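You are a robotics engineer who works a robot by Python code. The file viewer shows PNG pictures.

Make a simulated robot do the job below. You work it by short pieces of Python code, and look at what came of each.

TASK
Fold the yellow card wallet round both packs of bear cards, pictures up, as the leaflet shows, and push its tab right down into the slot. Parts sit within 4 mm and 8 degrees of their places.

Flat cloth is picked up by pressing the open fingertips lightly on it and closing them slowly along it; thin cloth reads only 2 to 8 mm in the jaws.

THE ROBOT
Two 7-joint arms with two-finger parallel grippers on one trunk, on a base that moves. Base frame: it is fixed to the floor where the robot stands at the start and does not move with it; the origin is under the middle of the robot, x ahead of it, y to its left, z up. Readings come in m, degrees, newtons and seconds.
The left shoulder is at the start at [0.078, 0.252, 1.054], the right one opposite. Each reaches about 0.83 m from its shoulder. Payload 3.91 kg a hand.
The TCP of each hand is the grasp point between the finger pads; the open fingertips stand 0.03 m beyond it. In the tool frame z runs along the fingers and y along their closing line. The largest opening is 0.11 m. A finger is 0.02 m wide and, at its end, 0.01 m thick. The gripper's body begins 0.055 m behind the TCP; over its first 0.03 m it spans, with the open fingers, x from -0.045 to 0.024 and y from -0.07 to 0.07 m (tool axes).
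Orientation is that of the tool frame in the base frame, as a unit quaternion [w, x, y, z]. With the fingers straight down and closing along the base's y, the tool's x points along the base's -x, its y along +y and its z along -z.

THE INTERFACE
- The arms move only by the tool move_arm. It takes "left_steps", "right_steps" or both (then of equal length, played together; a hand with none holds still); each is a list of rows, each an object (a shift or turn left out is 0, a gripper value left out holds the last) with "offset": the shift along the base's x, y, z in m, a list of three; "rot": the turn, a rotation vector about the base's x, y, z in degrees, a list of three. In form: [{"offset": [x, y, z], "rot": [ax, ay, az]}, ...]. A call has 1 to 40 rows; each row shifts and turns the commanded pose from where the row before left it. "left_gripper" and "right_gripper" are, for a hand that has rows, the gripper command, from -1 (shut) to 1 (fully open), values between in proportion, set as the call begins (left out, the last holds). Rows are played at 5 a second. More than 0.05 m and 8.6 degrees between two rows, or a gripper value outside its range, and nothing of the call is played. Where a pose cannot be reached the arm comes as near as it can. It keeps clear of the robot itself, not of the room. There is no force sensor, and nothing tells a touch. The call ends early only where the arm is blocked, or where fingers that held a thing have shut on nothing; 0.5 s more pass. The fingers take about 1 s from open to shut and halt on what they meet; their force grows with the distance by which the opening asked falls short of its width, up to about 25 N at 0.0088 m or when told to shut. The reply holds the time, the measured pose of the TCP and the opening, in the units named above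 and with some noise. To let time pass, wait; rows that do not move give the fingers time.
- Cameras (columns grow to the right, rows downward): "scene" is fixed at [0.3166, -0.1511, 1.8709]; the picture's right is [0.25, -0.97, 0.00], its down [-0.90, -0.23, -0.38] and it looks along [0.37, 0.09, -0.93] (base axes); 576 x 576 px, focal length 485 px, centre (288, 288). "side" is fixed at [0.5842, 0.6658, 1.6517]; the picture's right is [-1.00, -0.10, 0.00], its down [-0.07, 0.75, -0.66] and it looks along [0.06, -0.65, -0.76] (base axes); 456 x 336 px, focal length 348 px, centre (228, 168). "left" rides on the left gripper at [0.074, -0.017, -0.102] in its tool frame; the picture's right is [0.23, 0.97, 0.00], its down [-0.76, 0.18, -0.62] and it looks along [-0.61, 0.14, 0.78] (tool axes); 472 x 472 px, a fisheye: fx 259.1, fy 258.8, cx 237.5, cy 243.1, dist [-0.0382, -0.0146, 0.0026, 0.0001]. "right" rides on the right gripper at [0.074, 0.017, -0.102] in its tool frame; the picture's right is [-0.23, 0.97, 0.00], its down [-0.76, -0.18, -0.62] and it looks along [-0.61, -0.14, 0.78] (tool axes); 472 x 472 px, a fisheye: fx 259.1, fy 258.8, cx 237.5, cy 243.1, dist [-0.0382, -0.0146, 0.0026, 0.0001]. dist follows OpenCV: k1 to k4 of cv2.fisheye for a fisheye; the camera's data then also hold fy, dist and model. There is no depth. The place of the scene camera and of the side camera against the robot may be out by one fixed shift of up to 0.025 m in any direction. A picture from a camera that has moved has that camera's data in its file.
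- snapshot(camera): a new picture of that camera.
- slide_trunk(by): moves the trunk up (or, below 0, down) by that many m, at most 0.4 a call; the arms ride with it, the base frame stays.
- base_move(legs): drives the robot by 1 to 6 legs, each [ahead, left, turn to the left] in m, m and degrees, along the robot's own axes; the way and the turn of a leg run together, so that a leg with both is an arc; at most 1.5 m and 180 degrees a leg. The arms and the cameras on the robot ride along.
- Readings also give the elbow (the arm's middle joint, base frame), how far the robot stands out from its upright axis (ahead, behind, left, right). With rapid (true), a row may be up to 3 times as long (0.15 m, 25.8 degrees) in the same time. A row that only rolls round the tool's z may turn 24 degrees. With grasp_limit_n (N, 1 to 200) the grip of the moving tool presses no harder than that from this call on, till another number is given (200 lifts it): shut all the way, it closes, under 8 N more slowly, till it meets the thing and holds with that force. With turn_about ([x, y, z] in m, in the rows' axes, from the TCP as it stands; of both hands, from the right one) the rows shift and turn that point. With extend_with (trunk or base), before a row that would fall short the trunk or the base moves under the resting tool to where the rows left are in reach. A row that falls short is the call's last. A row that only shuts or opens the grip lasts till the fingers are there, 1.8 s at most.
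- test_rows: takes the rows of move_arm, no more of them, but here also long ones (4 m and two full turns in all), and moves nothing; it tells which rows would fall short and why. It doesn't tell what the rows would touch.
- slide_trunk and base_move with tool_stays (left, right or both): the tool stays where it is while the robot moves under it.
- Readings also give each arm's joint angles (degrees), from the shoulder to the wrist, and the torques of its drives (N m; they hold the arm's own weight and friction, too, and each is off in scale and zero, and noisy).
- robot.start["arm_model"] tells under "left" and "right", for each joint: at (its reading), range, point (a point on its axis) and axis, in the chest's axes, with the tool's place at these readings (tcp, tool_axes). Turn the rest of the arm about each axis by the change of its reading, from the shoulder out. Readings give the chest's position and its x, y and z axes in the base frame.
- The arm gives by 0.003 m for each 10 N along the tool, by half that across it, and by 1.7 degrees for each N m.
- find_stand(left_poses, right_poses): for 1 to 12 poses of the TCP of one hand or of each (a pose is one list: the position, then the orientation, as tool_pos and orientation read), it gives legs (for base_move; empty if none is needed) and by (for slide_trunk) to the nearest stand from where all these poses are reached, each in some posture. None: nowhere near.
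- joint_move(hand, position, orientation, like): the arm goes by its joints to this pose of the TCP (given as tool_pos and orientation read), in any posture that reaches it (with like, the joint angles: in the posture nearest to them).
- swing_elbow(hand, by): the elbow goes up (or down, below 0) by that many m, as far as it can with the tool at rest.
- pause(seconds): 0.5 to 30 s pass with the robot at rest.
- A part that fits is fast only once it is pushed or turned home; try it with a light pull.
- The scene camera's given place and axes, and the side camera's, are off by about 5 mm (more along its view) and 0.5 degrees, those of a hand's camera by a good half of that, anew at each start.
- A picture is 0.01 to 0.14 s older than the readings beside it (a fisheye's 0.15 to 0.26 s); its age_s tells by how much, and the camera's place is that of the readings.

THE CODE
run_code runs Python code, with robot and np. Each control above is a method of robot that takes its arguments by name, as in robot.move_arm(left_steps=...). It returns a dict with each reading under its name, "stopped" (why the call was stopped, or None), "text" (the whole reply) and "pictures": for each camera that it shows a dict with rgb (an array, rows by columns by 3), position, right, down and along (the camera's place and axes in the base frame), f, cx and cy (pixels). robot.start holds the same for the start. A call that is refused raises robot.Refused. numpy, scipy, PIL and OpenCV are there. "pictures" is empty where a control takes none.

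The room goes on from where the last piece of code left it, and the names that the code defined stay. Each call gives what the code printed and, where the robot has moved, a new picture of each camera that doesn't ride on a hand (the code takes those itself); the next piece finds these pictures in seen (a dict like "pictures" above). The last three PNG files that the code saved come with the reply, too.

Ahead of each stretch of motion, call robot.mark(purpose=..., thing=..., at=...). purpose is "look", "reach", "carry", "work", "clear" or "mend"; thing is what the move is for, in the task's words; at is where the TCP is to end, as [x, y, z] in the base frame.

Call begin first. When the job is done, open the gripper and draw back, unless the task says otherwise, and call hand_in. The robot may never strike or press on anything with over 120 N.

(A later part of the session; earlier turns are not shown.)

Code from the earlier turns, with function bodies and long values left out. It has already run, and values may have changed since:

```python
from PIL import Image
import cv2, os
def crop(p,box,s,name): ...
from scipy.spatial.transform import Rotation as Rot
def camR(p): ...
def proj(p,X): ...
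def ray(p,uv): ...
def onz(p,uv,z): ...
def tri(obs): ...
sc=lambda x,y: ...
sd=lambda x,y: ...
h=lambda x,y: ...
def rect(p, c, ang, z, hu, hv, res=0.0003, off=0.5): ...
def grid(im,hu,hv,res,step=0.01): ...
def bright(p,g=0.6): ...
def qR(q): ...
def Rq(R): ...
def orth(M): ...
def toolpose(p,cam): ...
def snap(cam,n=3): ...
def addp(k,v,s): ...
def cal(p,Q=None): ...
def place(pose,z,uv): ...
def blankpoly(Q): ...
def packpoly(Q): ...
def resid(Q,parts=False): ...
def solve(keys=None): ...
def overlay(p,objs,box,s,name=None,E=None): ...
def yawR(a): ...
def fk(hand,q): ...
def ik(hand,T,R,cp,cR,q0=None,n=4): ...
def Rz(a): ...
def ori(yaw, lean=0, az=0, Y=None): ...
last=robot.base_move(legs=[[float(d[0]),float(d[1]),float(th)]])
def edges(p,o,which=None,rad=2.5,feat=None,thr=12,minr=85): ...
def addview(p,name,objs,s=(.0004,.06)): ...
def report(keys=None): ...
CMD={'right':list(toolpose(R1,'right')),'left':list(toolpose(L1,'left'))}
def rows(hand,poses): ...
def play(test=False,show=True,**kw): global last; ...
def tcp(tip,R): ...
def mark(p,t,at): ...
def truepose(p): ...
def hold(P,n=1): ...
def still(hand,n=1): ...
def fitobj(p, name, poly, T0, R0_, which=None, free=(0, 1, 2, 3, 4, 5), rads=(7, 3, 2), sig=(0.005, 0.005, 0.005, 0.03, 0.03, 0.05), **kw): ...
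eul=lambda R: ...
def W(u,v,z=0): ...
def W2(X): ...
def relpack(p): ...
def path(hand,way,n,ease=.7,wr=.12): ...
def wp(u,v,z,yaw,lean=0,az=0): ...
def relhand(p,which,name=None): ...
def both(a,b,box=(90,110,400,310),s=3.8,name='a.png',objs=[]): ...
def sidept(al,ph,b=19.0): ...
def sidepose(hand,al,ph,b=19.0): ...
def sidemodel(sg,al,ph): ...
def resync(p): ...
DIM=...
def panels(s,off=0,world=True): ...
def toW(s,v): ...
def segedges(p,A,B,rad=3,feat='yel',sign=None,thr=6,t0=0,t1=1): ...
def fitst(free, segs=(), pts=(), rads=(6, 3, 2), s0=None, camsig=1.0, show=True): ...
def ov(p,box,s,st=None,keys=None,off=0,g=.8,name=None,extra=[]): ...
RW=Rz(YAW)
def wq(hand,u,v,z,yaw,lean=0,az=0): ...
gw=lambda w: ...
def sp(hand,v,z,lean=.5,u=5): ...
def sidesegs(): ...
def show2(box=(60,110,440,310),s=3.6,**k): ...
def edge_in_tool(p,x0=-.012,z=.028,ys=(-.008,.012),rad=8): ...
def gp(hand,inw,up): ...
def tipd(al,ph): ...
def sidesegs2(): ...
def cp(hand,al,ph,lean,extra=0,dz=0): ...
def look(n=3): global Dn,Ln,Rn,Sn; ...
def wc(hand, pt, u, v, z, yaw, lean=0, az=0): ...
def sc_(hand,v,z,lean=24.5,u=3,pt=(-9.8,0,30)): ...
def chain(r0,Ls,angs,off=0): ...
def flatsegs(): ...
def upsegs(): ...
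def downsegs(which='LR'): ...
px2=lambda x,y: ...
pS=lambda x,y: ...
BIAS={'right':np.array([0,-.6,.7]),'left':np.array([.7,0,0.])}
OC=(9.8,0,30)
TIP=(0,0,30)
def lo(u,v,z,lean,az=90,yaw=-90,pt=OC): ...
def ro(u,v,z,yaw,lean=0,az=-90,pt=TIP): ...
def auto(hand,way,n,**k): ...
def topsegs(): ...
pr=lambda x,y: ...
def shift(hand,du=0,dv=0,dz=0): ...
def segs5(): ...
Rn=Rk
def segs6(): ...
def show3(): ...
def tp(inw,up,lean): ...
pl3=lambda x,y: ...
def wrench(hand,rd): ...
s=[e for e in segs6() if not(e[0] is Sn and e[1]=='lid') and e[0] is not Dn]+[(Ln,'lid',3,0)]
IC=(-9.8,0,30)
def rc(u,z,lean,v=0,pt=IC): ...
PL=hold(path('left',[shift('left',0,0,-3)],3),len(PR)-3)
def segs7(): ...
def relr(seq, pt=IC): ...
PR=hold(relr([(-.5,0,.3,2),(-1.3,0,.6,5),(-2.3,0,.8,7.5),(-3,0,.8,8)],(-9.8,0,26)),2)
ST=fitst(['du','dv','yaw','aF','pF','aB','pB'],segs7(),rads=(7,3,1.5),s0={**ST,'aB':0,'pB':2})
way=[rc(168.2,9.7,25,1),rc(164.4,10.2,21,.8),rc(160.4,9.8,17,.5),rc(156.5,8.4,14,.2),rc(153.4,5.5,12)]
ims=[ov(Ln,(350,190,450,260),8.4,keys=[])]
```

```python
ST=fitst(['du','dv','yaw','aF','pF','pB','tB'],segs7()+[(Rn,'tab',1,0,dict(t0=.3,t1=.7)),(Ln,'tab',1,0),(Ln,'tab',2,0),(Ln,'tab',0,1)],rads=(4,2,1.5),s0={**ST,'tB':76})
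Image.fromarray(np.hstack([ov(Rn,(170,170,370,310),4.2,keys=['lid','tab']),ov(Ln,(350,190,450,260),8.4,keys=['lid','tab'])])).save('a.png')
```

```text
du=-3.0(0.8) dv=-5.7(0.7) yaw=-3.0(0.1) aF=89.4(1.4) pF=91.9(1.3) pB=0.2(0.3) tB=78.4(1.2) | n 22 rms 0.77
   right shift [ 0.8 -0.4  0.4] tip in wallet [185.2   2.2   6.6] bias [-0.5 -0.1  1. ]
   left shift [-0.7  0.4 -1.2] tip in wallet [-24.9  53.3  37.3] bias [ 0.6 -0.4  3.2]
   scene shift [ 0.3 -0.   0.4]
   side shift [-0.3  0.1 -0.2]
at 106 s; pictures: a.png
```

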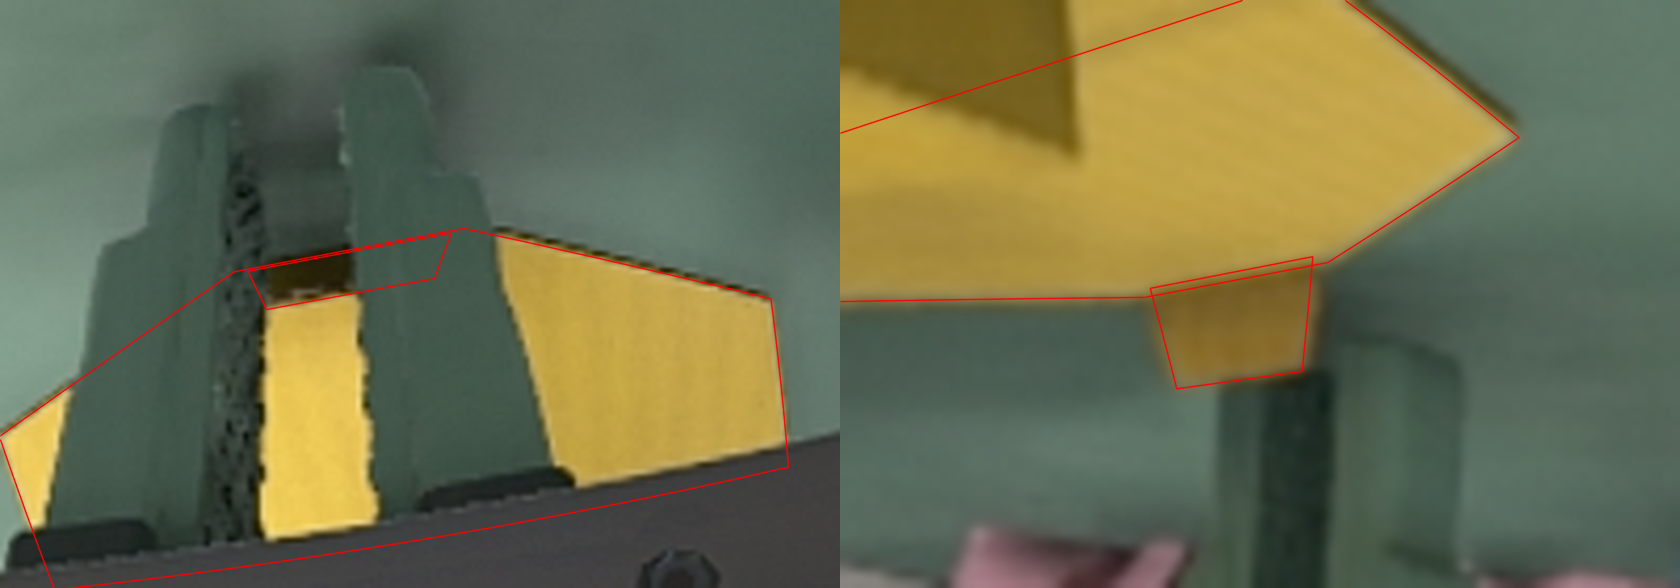

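```python
ST.update(pB=0); BIAS['right']=np.array([-.4,-.8,1.])
way=[rc(167,8.3,0),rc(161,8.8,1),rc(156.5,7,2),rc(153.5,4,3),rc(152.5,1.4,3)]
mark('work','tab of the card wallet',way[-1][0])
play(right=hold(auto('right',way,7,ease=.5,wr=.01),2)); look(1); ims=[ov(Ln,(350,190,450,260),8.4,keys=[])]
mark('reach','lid of the card wallet',rc(166,-1,0)[0])
play(right=hold(auto('right',[rc(157,8.5,2),rc(165,10,1),rc(171,5,0),rc(169,-1.3,0)],7,ease=.5,wr=.01),2)); look(2); ims.append(ov(Ln,(350,190,450,260),8.4,keys=[]))
Image.fromarray(np.hstack(ims)).save('a.png')
ST=fitst(['du','dv','yaw','aF','pF','pB','tB'],segs7()+[(Rn,'tab',1,0,dict(t0=.3,t1=.7)),(Ln,'tab',1,0),(Ln,'tab',2,0),(Ln,'tab',0,1)],rads=(5,2,1.5),s0={**ST,'tB':86})
Image.fromarray(np.hstack([ov(Rn,(170,170,370,310),4.2,keys=['lid','tab']),ov(Ln,(350,190,450,260),8.4,keys=['lid','tab'])])).save('b.png')
```

```text
t 108.3 stopped None ["right joints allow a turn about the tool's z of: [110.0, -220.0]"]
  right cmd [0.8939 0.1719 0.8533] read [0.8944 0.171  0.8531] w 0.0126 q [125.1, 18.6, -96.1, 73.6, -88.7, 83.7, 57.0] tq [19.51, -0.05, 5.78, 0.07, -0.03, 0.24, 0.04]
t 110.2 stopped None ["right joints allow a turn about the tool's z of: [120.0, -220.0]"]
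  right cmd [0.9114 0.1671 0.8501] read [0.9113 0.1664 0.8493] w 0.0125 q [124.2, 14.9, -95.7, 64.2, -86.7, 85.8, 51.2] tq [21.64, -0.06, 6.06, 0.59, -0.01, 0.07, 0.09]
du=-3.5(0.8) dv=-5.1(0.7) yaw=-3.0(0.1) aF=90.2(1.4) pF=91.2(1.4) pB=0.2(0.3) tB=89.5(1.1) | n 22 rms 0.66
   right shift [-0.8  0.  -0.1] tip in wallet [179.9  -0.1  -1.3] bias [ 0.2 -0.5  1. ]
   left shift [ 0.2  0.7 -0.3] tip in wallet [-24.5  53.   37.1] bias [ 0.5 -0.1  3. ]
   scene shift [ 0.5 -0.5  0.3]
   side shift [ 0.  -0.2  0.1]
at 110 s; pictures: scene, side, a.png, b.png
```

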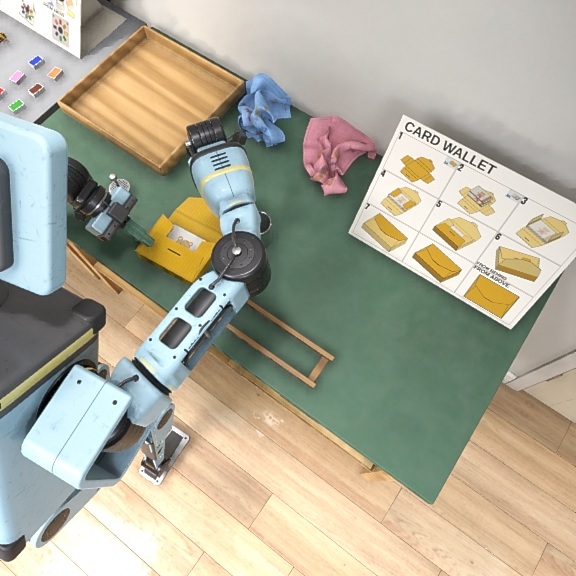

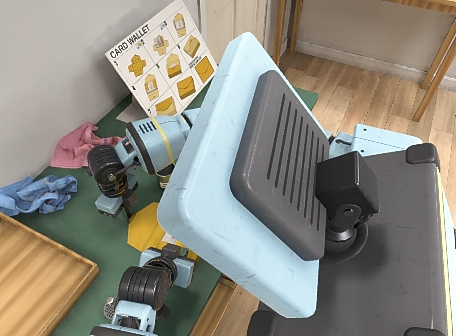

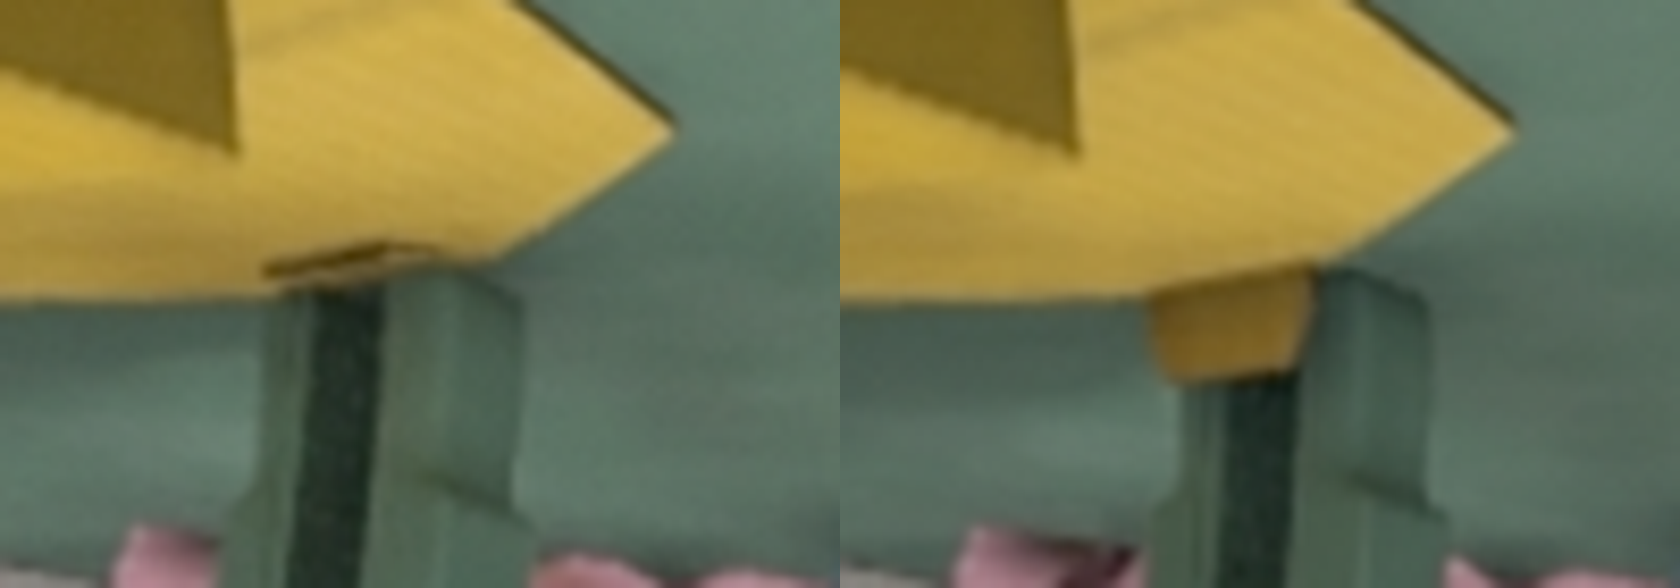

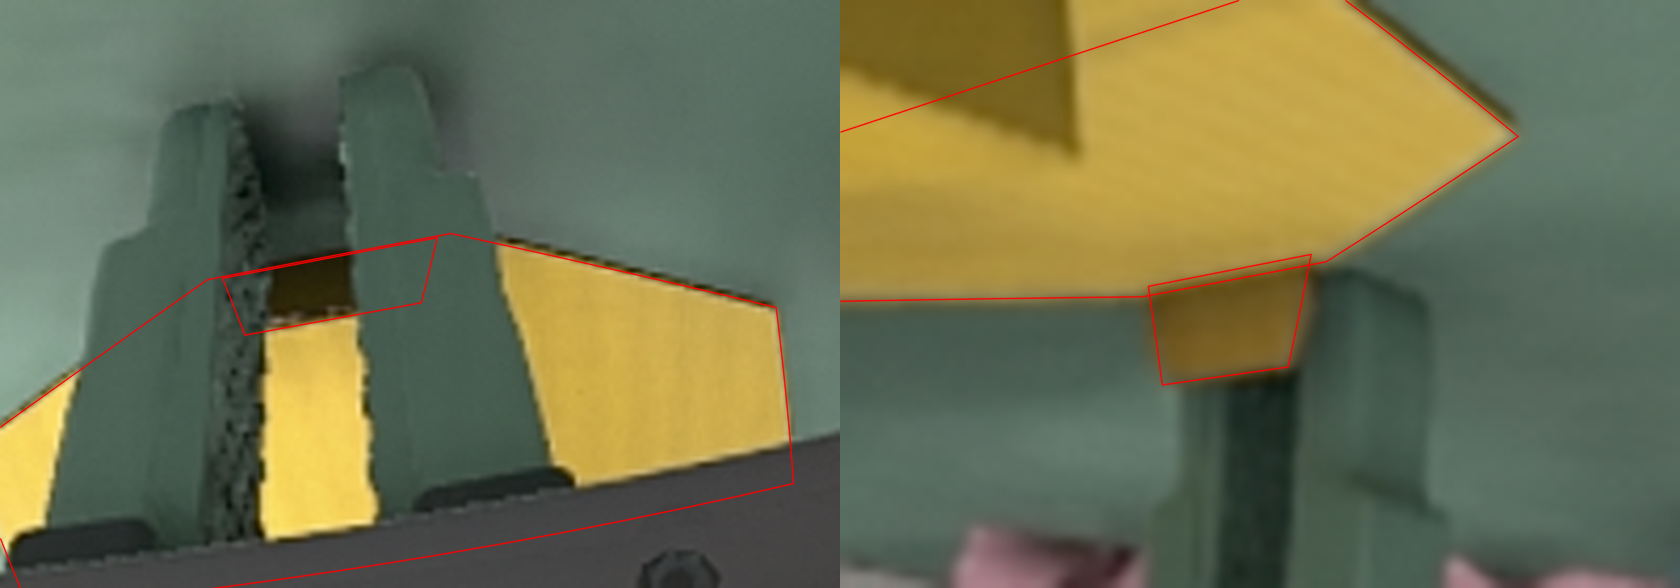

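```python
mark('work','lid of the card wallet',rc(5,51,0)[0])
play(right=hold(relr([(-2,0,-.4,0),(-6,0,-.6,0),(-8.9,0,-.6,0)]),2)); look(1)
ST=fitst(['du','dv','yaw','pB','tB'],segs7()+[(Rn,'tab',1,0,dict(t0=.3,t1=.7)),(Ln,'tab',1,0),(Ln,'tab',2,0)],rads=(4,2,1.5))
show3()
```

```text
t 111.3 stopped None ["right joints allow a turn about the tool's z of: [120.0, -220.0]"]
  right cmd [0.9028 0.1695 0.8495] read [0.9039 0.1684 0.8508] w 0.0125 q [124.3, 16.1, -95.7, 67.2, -87.0, 85.6, 53.1] tq [20.11, -0.6, 5.77, 1.71, 0.66, 0.53, 0.06]
du=-3.3(0.6) dv=-5.4(0.7) yaw=-3.1(0.1) pB=0.2(0.2) tB=92.2(1.0) | n 21 rms 0.7
   right shift [-0.1 -0.6 -0.3] tip in wallet [172.9  -0.3  -1.1] bias [ 2.3 -1.3  1.8]
   left shift [-0.2  0.9 -0.4] tip in wallet [-24.5  53.2  37.2] bias [ 0.8 -0.3  3.1]
   scene shift [ 0.3 -0.2  0.3]
   side shift [-0.  0. -0.]
at 111 s; pictures: scene, side, a.png
```

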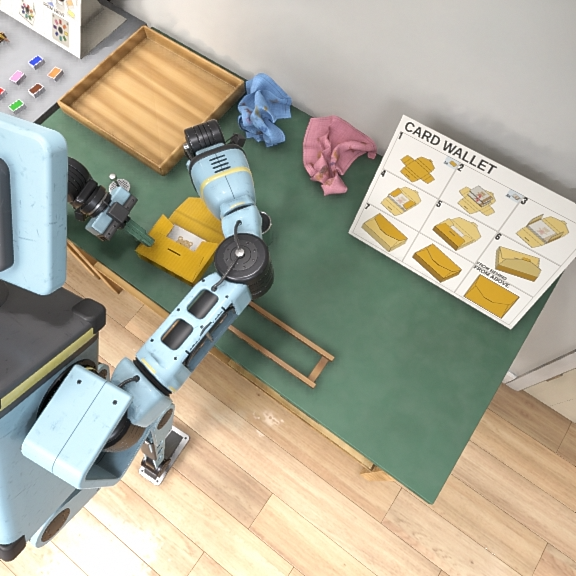

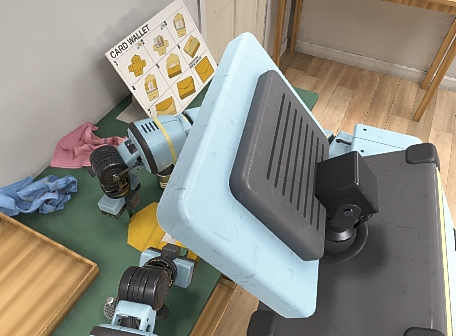

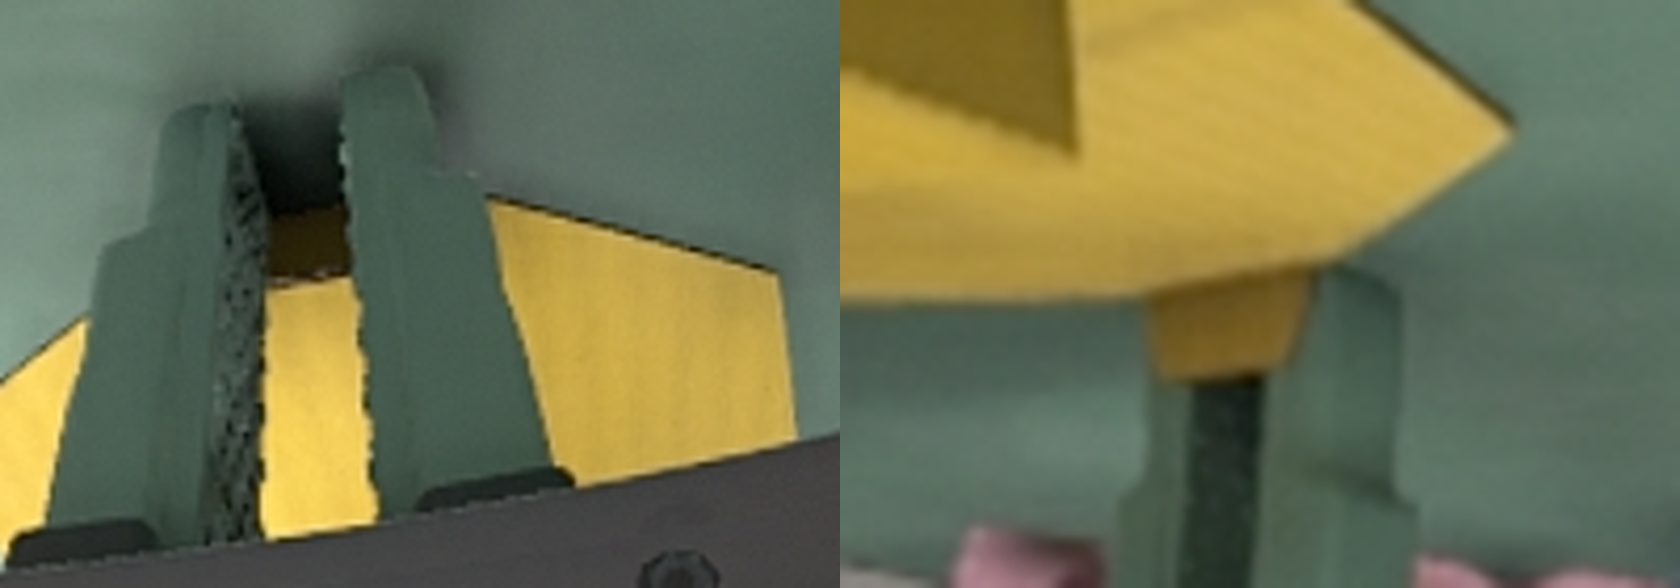

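```python
def nose(al,ph,l=72.6):
    al,ph=np.radians([al,ph]); return np.array([57.2+32.6*np.cos(al)+l*np.cos(al+ph),-1+32.6*np.sin(al)+l*np.sin(al+ph)])
seq=[(0,1.5),(.5,4),(1.5,7.5),(4,11),(9,12),(16,13),(24,14),(31,15),(36,16),(38,16)]
PR=hold(relr([(nose(*a)[0]-162.4-.2,0,nose(*a)[1]+1+.5,0) for a in seq]),2)
play(right=PR); look(1)
ST.update(aB=32,pB=25)
show2(box=(100,100,472,340),s=3.4,keys=['wB','lid','tab'])
```

```text
t 113.8 stopped None ["right joints allow a turn about the tool's z of: [110.0, -230.0]"]
  right cmd [0.8671 0.1794 0.9288] read [0.8671 0.179  0.9282] w 0.0125 q [132.1, 20.4, -93.5, 78.5, -81.8, 91.4, 60.2] tq [19.41, -1.26, 6.41, 0.36, 0.6, 0.4, 0.04]
at 114 s; pictures: scene, side, a.png
```

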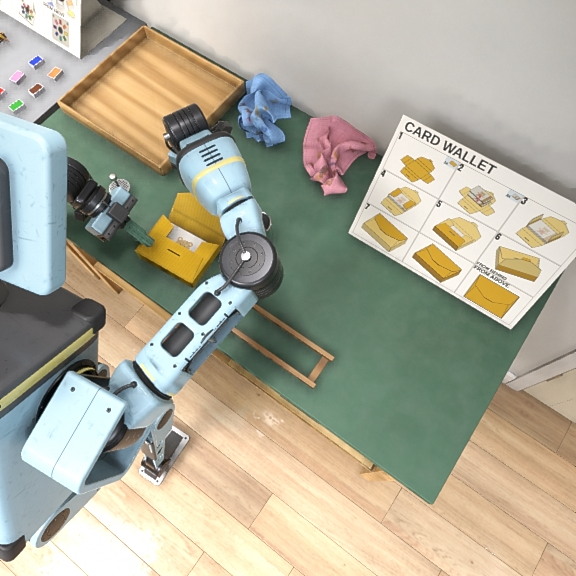

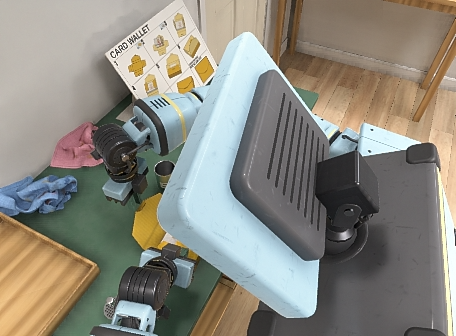

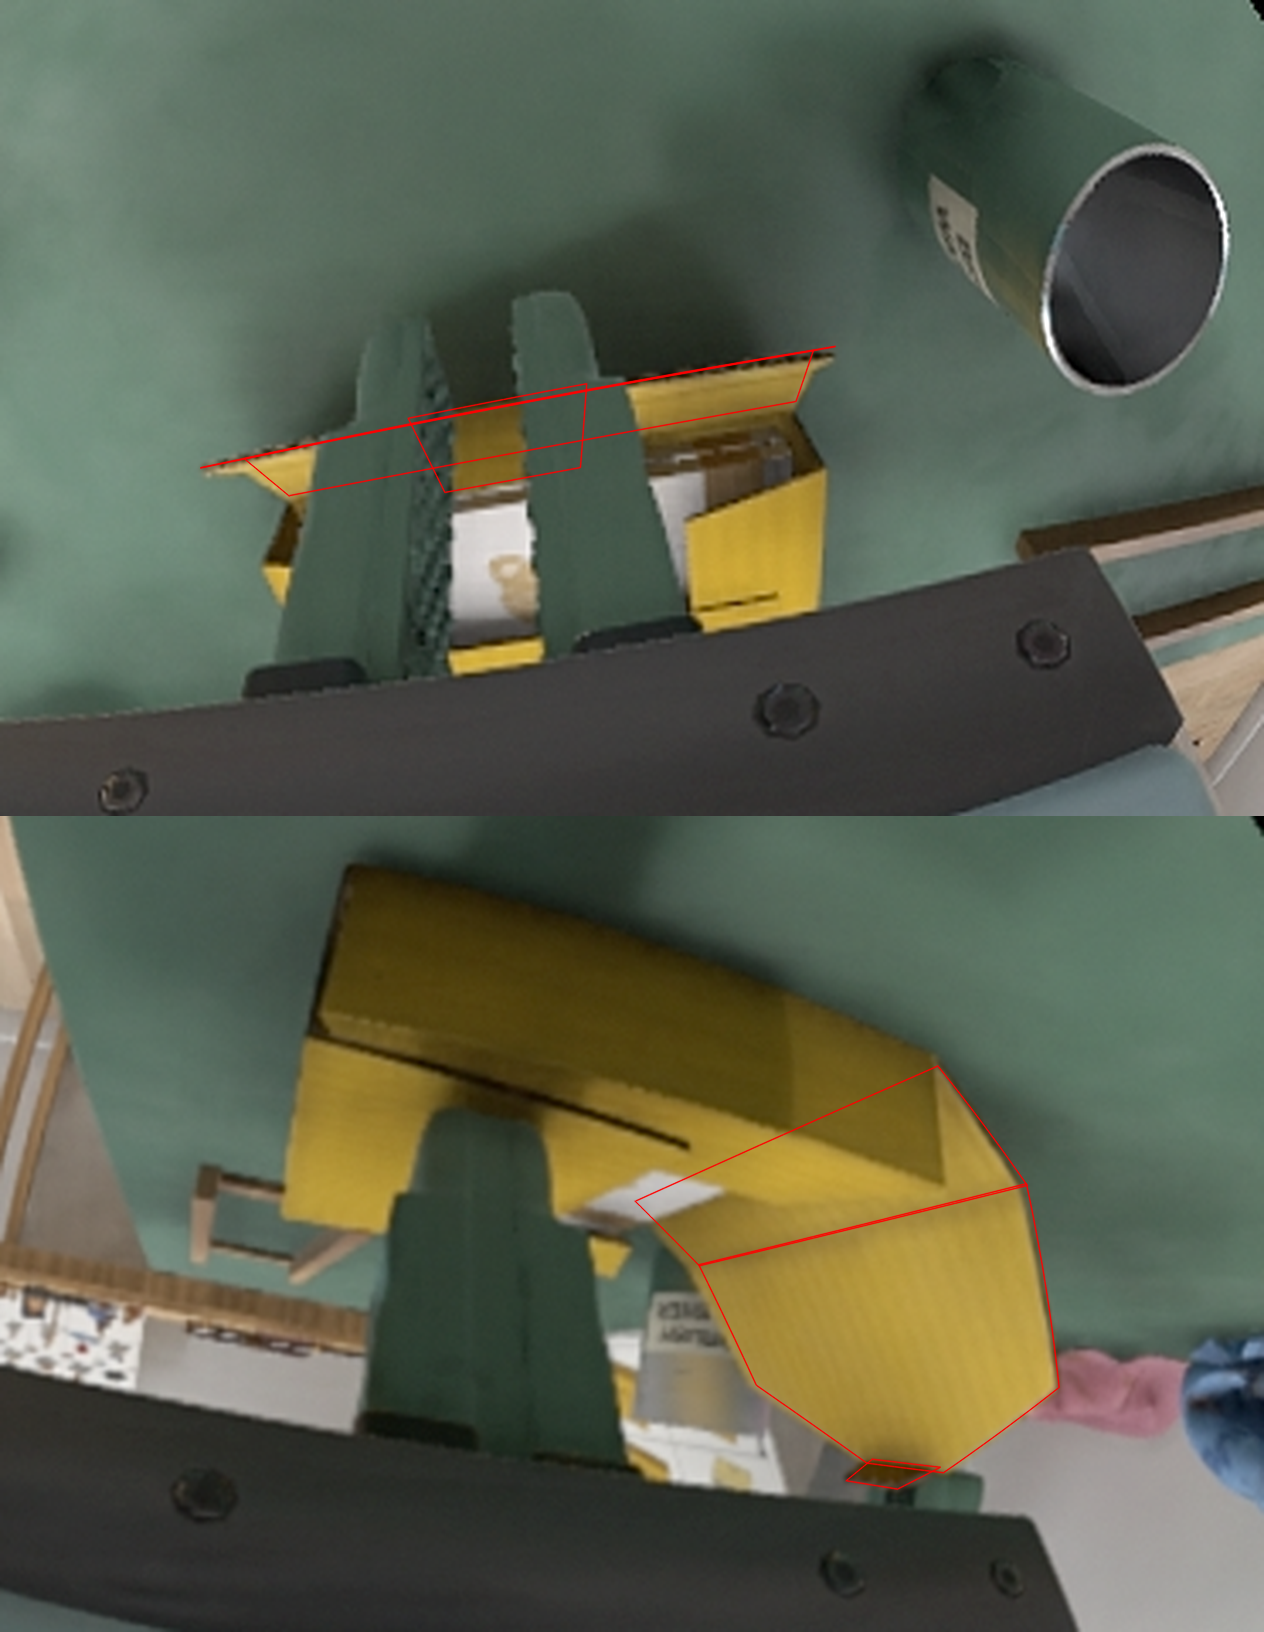

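```python
print(ST,DIM,BIAS,IC,OC,TIP)
print(CMD)
look(1) if False else None
```

```text
{'du': np.float64(-3.2631276005356233), 'dv': np.float64(-5.40363013928623), 'dz': 0, 'yaw': np.float64(-3.074319812133832), 'aL': np.float64(84.31733512326308), 'pL': np.float64(96.84676663434189), 'aR': np.float64(89.02535008608), 'pR': np.float64(93.59588192353051), 'aF': np.float64(90.17109458308765), 'pF': np.float64(91.16944906446332), 'aB': 32, 'pB': 25, 'tB': np.float64(92.19378975343072)} {'bu': 57.2, 'bv': 77.2, 'wu': 55.4, 'sw': 28.3, 'sf': 39.8, 'su': 43.4, 'fw': 30.4, 'ff': 65.7, 'fv': 65.0, 'bw': 32.6, 'lc': 46.5, 'lv': 69.3, 'll': 72.6, 'tv': 16.0, 'tl': 14.2, 'tv2': 12.2, 'sl': 41.9} {'right': array([-0.4, -0.8,  1. ]), 'left': array([ 0. ,  0.4, -0.3])} (-9.8, 0, 30) (9.8, 0, 30) (0, 0, 30)
{'right': [array([0.8671, 0.1794, 0.9288]), array([[ 0.9638, -0.2665,  0.    ],
       [-0.2665, -0.9638,  0.    ],
       [ 0.    ,  0.    , -1.    ]])], 'left': [array([0.7325, 0.2934, 0.8778]), array([[ 0.1436,  0.9792, -0.1436],
       [ 0.6924, -0.2031, -0.6924],
       [-0.7071, -0.    , -0.7071]])]}
at 114 s; pictures: none, as the robot has not moved
```

```python
look(3)
Image.fromarray(np.hstack([ov(Rn,(0,0,472,472),2,keys=['wB','lid','tab']),ov(Ln,(0,0,472,472),2,keys=['wB','lid','tab'])])).save('a.png')
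Image.fromarray(np.hstack([ov(Sn,(90,175,270,325),5,keys=['wB','lid','tab'])])).save('b.png')
Image.fromarray(Dn['rgb'].astype(np.uint8)).resize((912,672)).save('c.png')
```

```text
at 114 s; pictures: a.png, b.png, c.png
```

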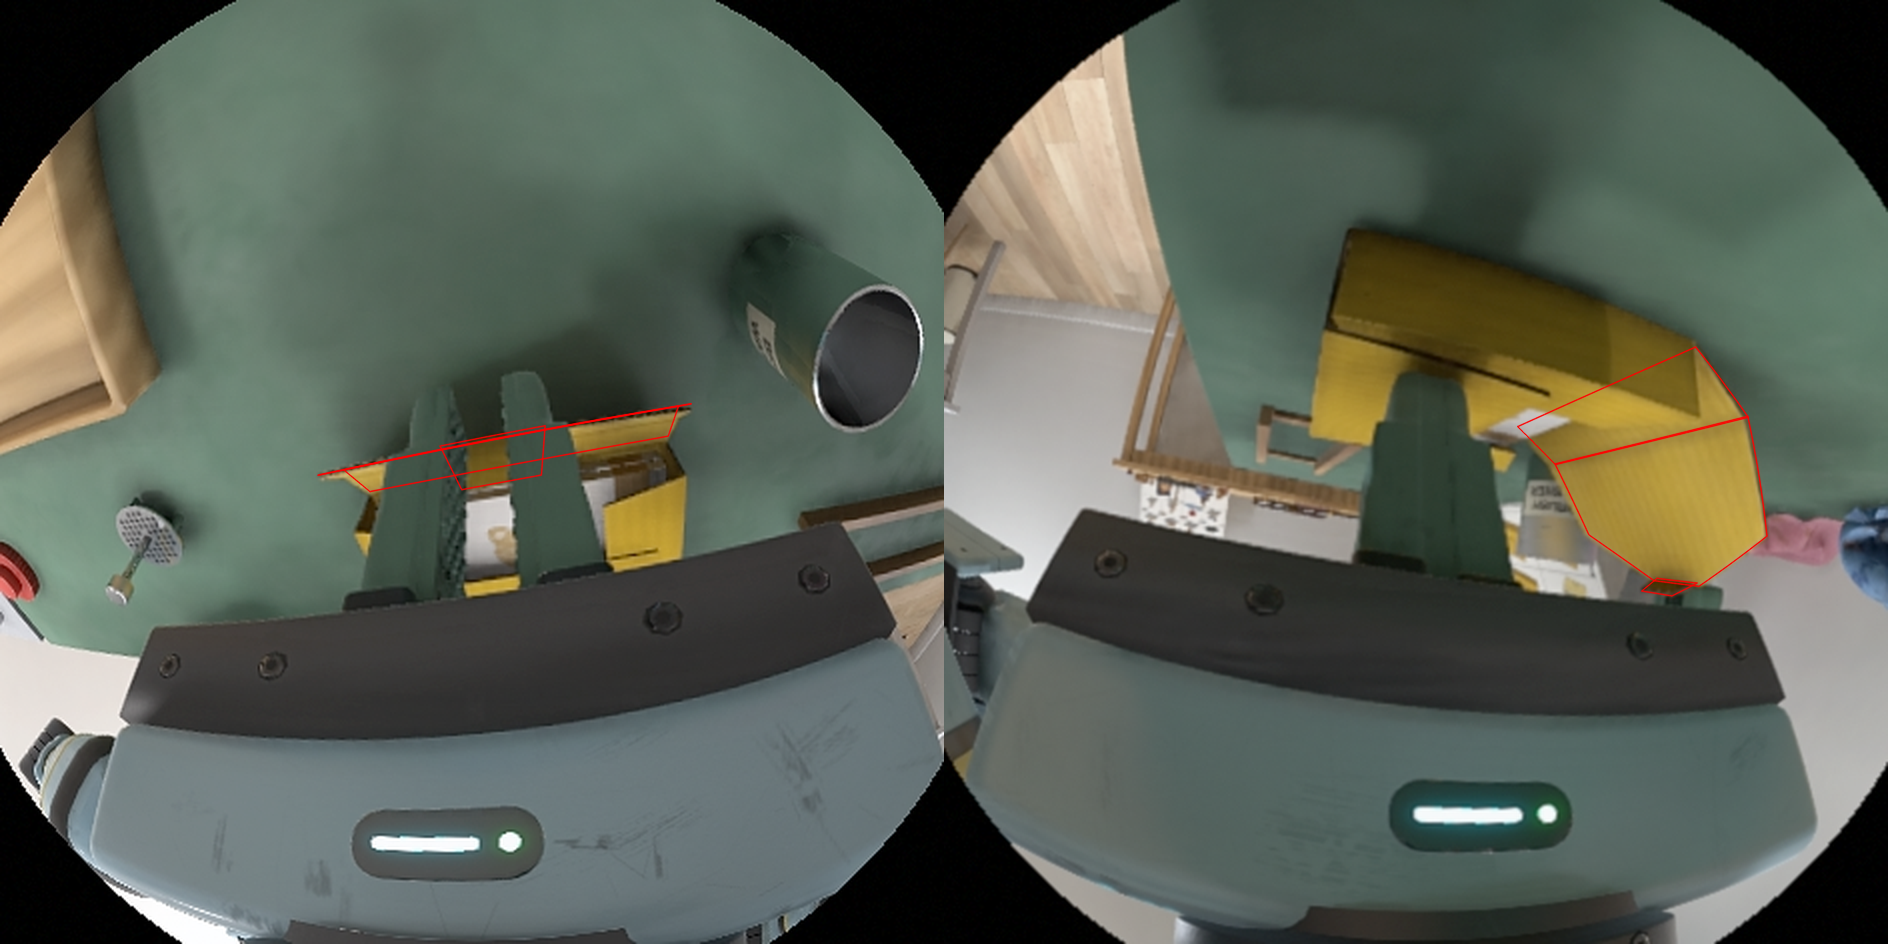

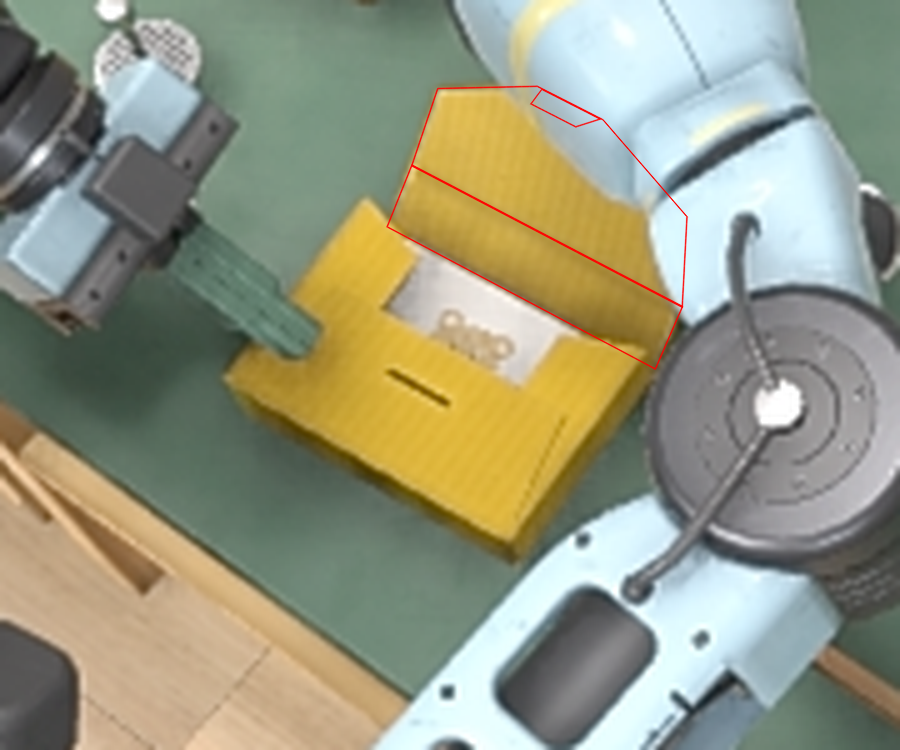

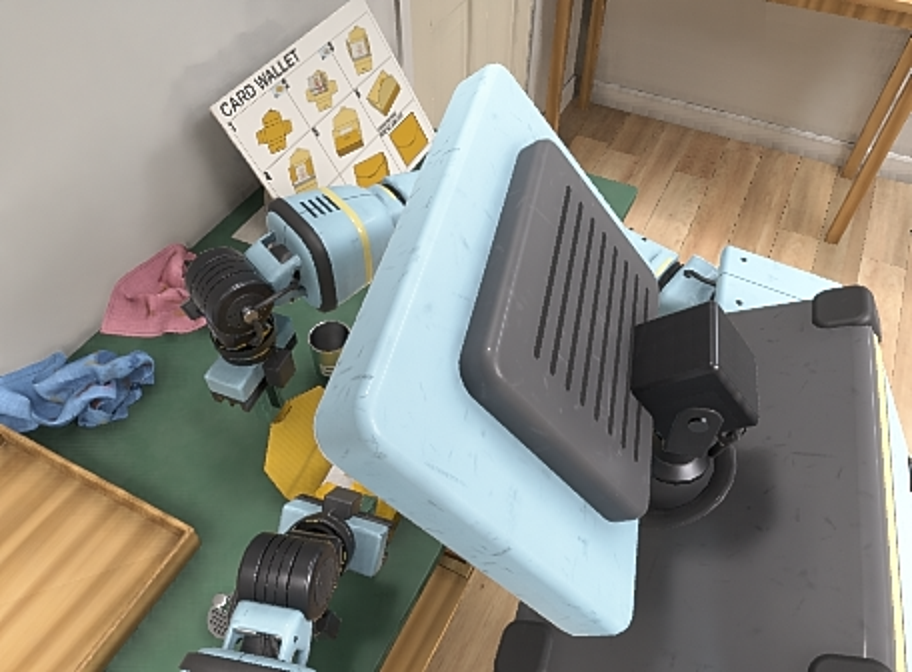

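```python
a=ov(Ln,(325,265,405,325),11,keys=[]); b=ov(Ln,(325,265,405,325),11,keys=['lid','tab'],off=1)
c=ov(Dn,(105,170,185,230),11,keys=[]); d=ov(Rn,(200,180,280,240),11,keys=[])
Image.fromarray(np.vstack([np.hstack([a,b]),np.hstack([c,d])])).save('a.png')
s=fitst(['du','dv','yaw','aB','pB','aL','pF'],segs=[(Ln,'wL',2,2),(Ln,'wL',3,2),(Ln,'fF',2,2),(Ln,'fF',3,2),(Ln,'lid',0,0),(Ln,'lid',1,0),(Ln,'lid',3,0),(Ln,'wB',0,0)])
print(nose(s['aB'],s['pB']))
def tipw(h,pt):
    X=CMD[h][0]+CMD[h][1]@np.array(pt)/1000
    return (W2(X)*1000+BIAS[h]-[ST['du'],ST['dv'],0])@Rz(ST['yaw'])
print(tipw('right',IC),tipw('left',OC))
```

```text
du=-4.7(1.0) dv=-4.4(1.0) yaw=-3.5(0.2) aB=35.9(0.7) pB=19.2(1.1) aL=83.9(1.0) pF=91.4(0.3) | n 8 rms 0.59
   left shift [-0.   0.  -0.2] tip in wallet [-24.3  53.   36.9] bias [-0.   0.7  2.8]
[125.2155  77.5991]
[123.2977   0.0465  77.4052] [-25.836   60.6751  26.9   ]
at 114 s; pictures: a.png
```

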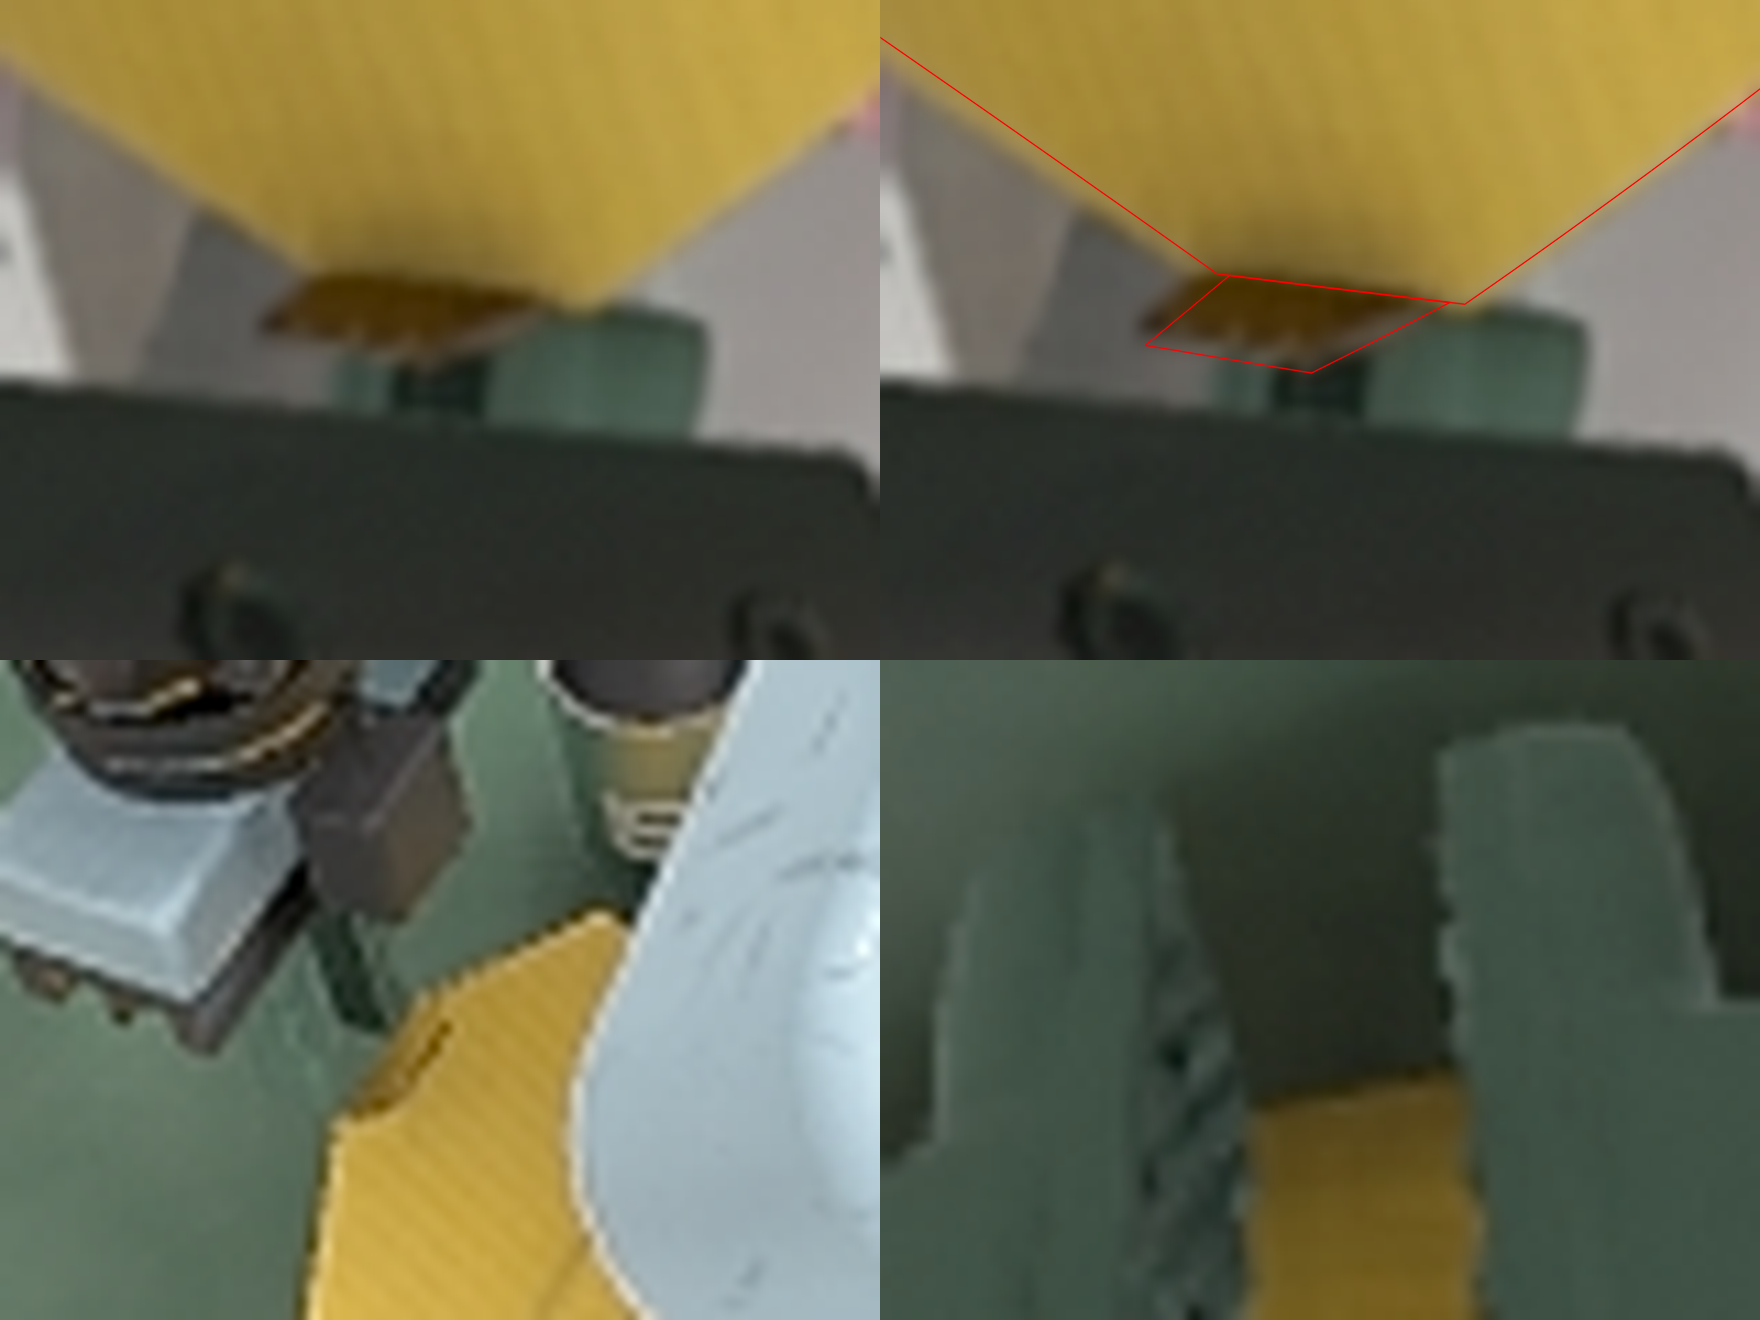

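```python
Rn=snap('right',10)
box=(205,185,275,245); sc=16
im=np.clip((Rn['rgb'].astype(float)/255)**.7*300,0,255).astype(np.uint8)
a=cv2.resize(im[box[1]:box[3],box[0]:box[2]],None,fx=sc,fy=sc,interpolation=cv2.INTER_CUBIC)
T,R=toolpose(Rn,'right'); C=cal(Rn)
b=a.copy()
for y in(-6.5,6.5):
    for x,z in((-9.8,30),(9.8,30),(-9.8,28),(-9.8,26),(-9.8,20),(-9.8,10)):
        uv=proj(C,T+R@np.array([x,y,z])/1000)[0]; print(x,y,z,uv)
        cv2.circle(b,tuple(int(q) for q in (uv+.5-box[:2])*sc),3,(255,0,0),-1)
Image.fromarray(np.hstack([a[:,:900],b[:,:900]])).save('a.png')
print(last['right_gripper_width'])
```

```text
-9.8 -6.5 30 [234.861  221.4074]
9.8 -6.5 30 [226.5026 193.1653]
-9.8 -6.5 28 [234.8297 223.2993]
-9.8 -6.5 26 [234.7978 225.2327]
-9.8 -6.5 20 [234.6989 231.2939]
-9.8 -6.5 10 [234.5223 242.3387]
-9.8 6.5 30 [256.2695 217.2383]
9.8 6.5 30 [249.3719 188.3877]
-9.8 6.5 28 [256.4698 219.1015]
-9.8 6.5 26 [256.6736 221.0065]
-9.8 6.5 20 [257.3078 226.9839]
-9.8 6.5 10 [258.4439 237.8974]
0.0125
at 114 s; pictures: a.png
```

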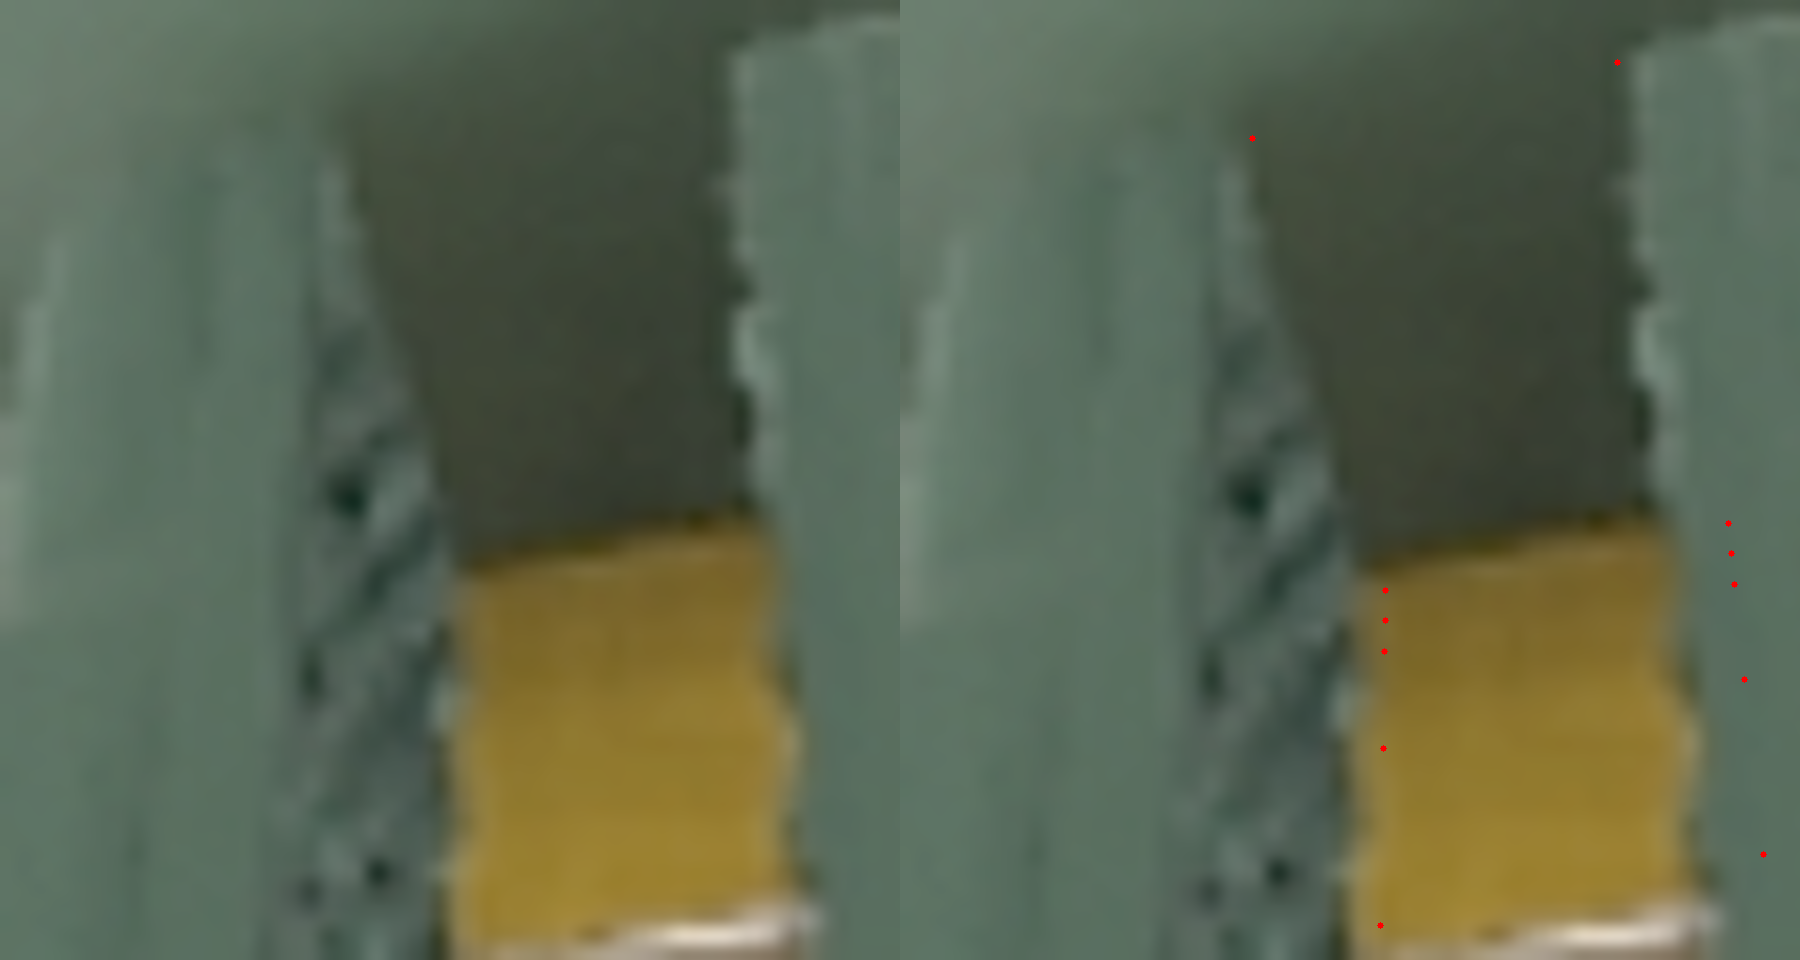

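```python
P=relr([(.5,0,-.3,-3),(1.5,0,-2,-9),(2,0,-5,-14),(.5,0,-7.5,-16),(-4,0,-8,-16),(-10,0,-7,-16),(-15,0,-5,-16),(-17,0,-4,-16)])
play(right=P,test=True)
print(last['right_joint angles'],[j['range'] for j in robot.start['arm_model']['right']['joints']] if 'joints' in robot.start['arm_model']['right'] else robot.start['arm_model']['right'])
```

```text
right_steps 8 max 0.006082762530298203 6.000000000000002
every row is in reach
[132.1, 20.4, -93.5, 78.5, -81.8, 91.4, 60.2] {'at': [135.6, 22.53, -65.33, 103.15, -69.96, 115.16, -92.22], 'range': [[-66.0, 170.0], [-23.0, 147.0], [-147.0, 147.0], [2.0, 144.0], [-164.0, 164.0], [-115.0, 115.0], [-172.0, 172.0]], 'point': [[0.02, -0.182, 0.0], [0.02, -0.252, 0.0], [0.0845, -0.2903, 0.0659], [0.2335, -0.3544, 0.2358], [0.2323, -0.2709, 0.2958], [0.1905, -0.0819, 0.3745], [0.2203, -0.082, 0.3282]], 'axis': [[0.0, -1.0, 0.0], [0.7144, 0.0, -0.6997], [0.6463, -0.3832, 0.6599], [-0.7611, -0.3855, 0.5216], [-0.2, 0.9045, 0.3765], [-0.8405, 0.0391, -0.5405], [0.5409, -0.0003, -0.8411]], 'slides': [False, False, False, False, False, False, False], 'tcp': [0.2933, -0.082, 0.2147], 'tool_axes': [[-0.8411, 0.0004, -0.5409], [0.0005, 1.0, 0.0], [0.5409, -0.0003, -0.8411]]}
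at 114 s; pictures: scene, side
```

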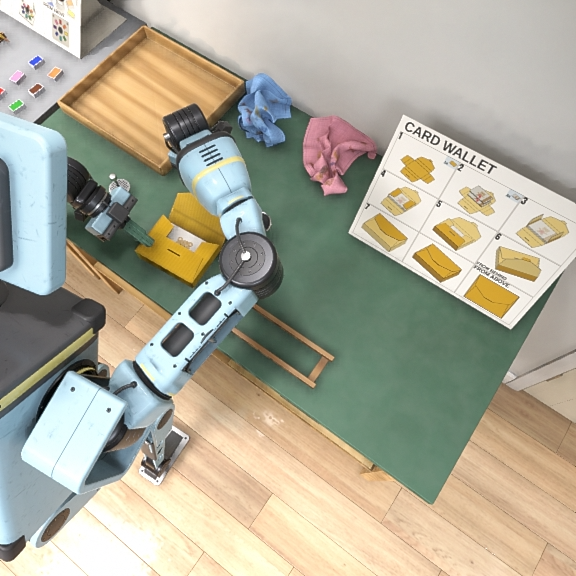

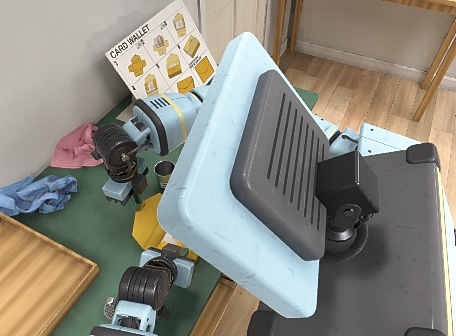

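```python
mark('work','yellow card wallet lid',P[-1][0])
play(right=P)
look(3)
s=dict(ST,aB=42,pB=22)
Image.fromarray(np.hstack([ov(Rn,(100,120,400,340),3,st=s,keys=['wB','lid','tab']),ov(Ln,(150,100,450,320),3,st=s,keys=['wB','lid','tab'])])).save('a.png')
a=ov(Ln,(305,255,405,325),9,keys=[]); c=ov(Dn,(95,165,195,235),9,keys=[])
Image.fromarray(np.hstack([a,c])).save('b.png'); print(tipw('right',IC))
```

```text
t 115.8 stopped None ["right joints allow a turn about the tool's z of: [120.0, -220.0]"]
  right cmd [0.8583 0.1818 0.9209] read [0.8576 0.1811 0.9217] w 0.0125 q [128.8, 15.1, -92.0, 64.1, -71.8, 102.1, 52.9] tq [20.14, -0.26, 5.63, 0.92, 0.44, 0.33, 0.02]
[106.2977   0.0465  73.4052]
at 116 s; pictures: scene, side, a.png, b.png
```

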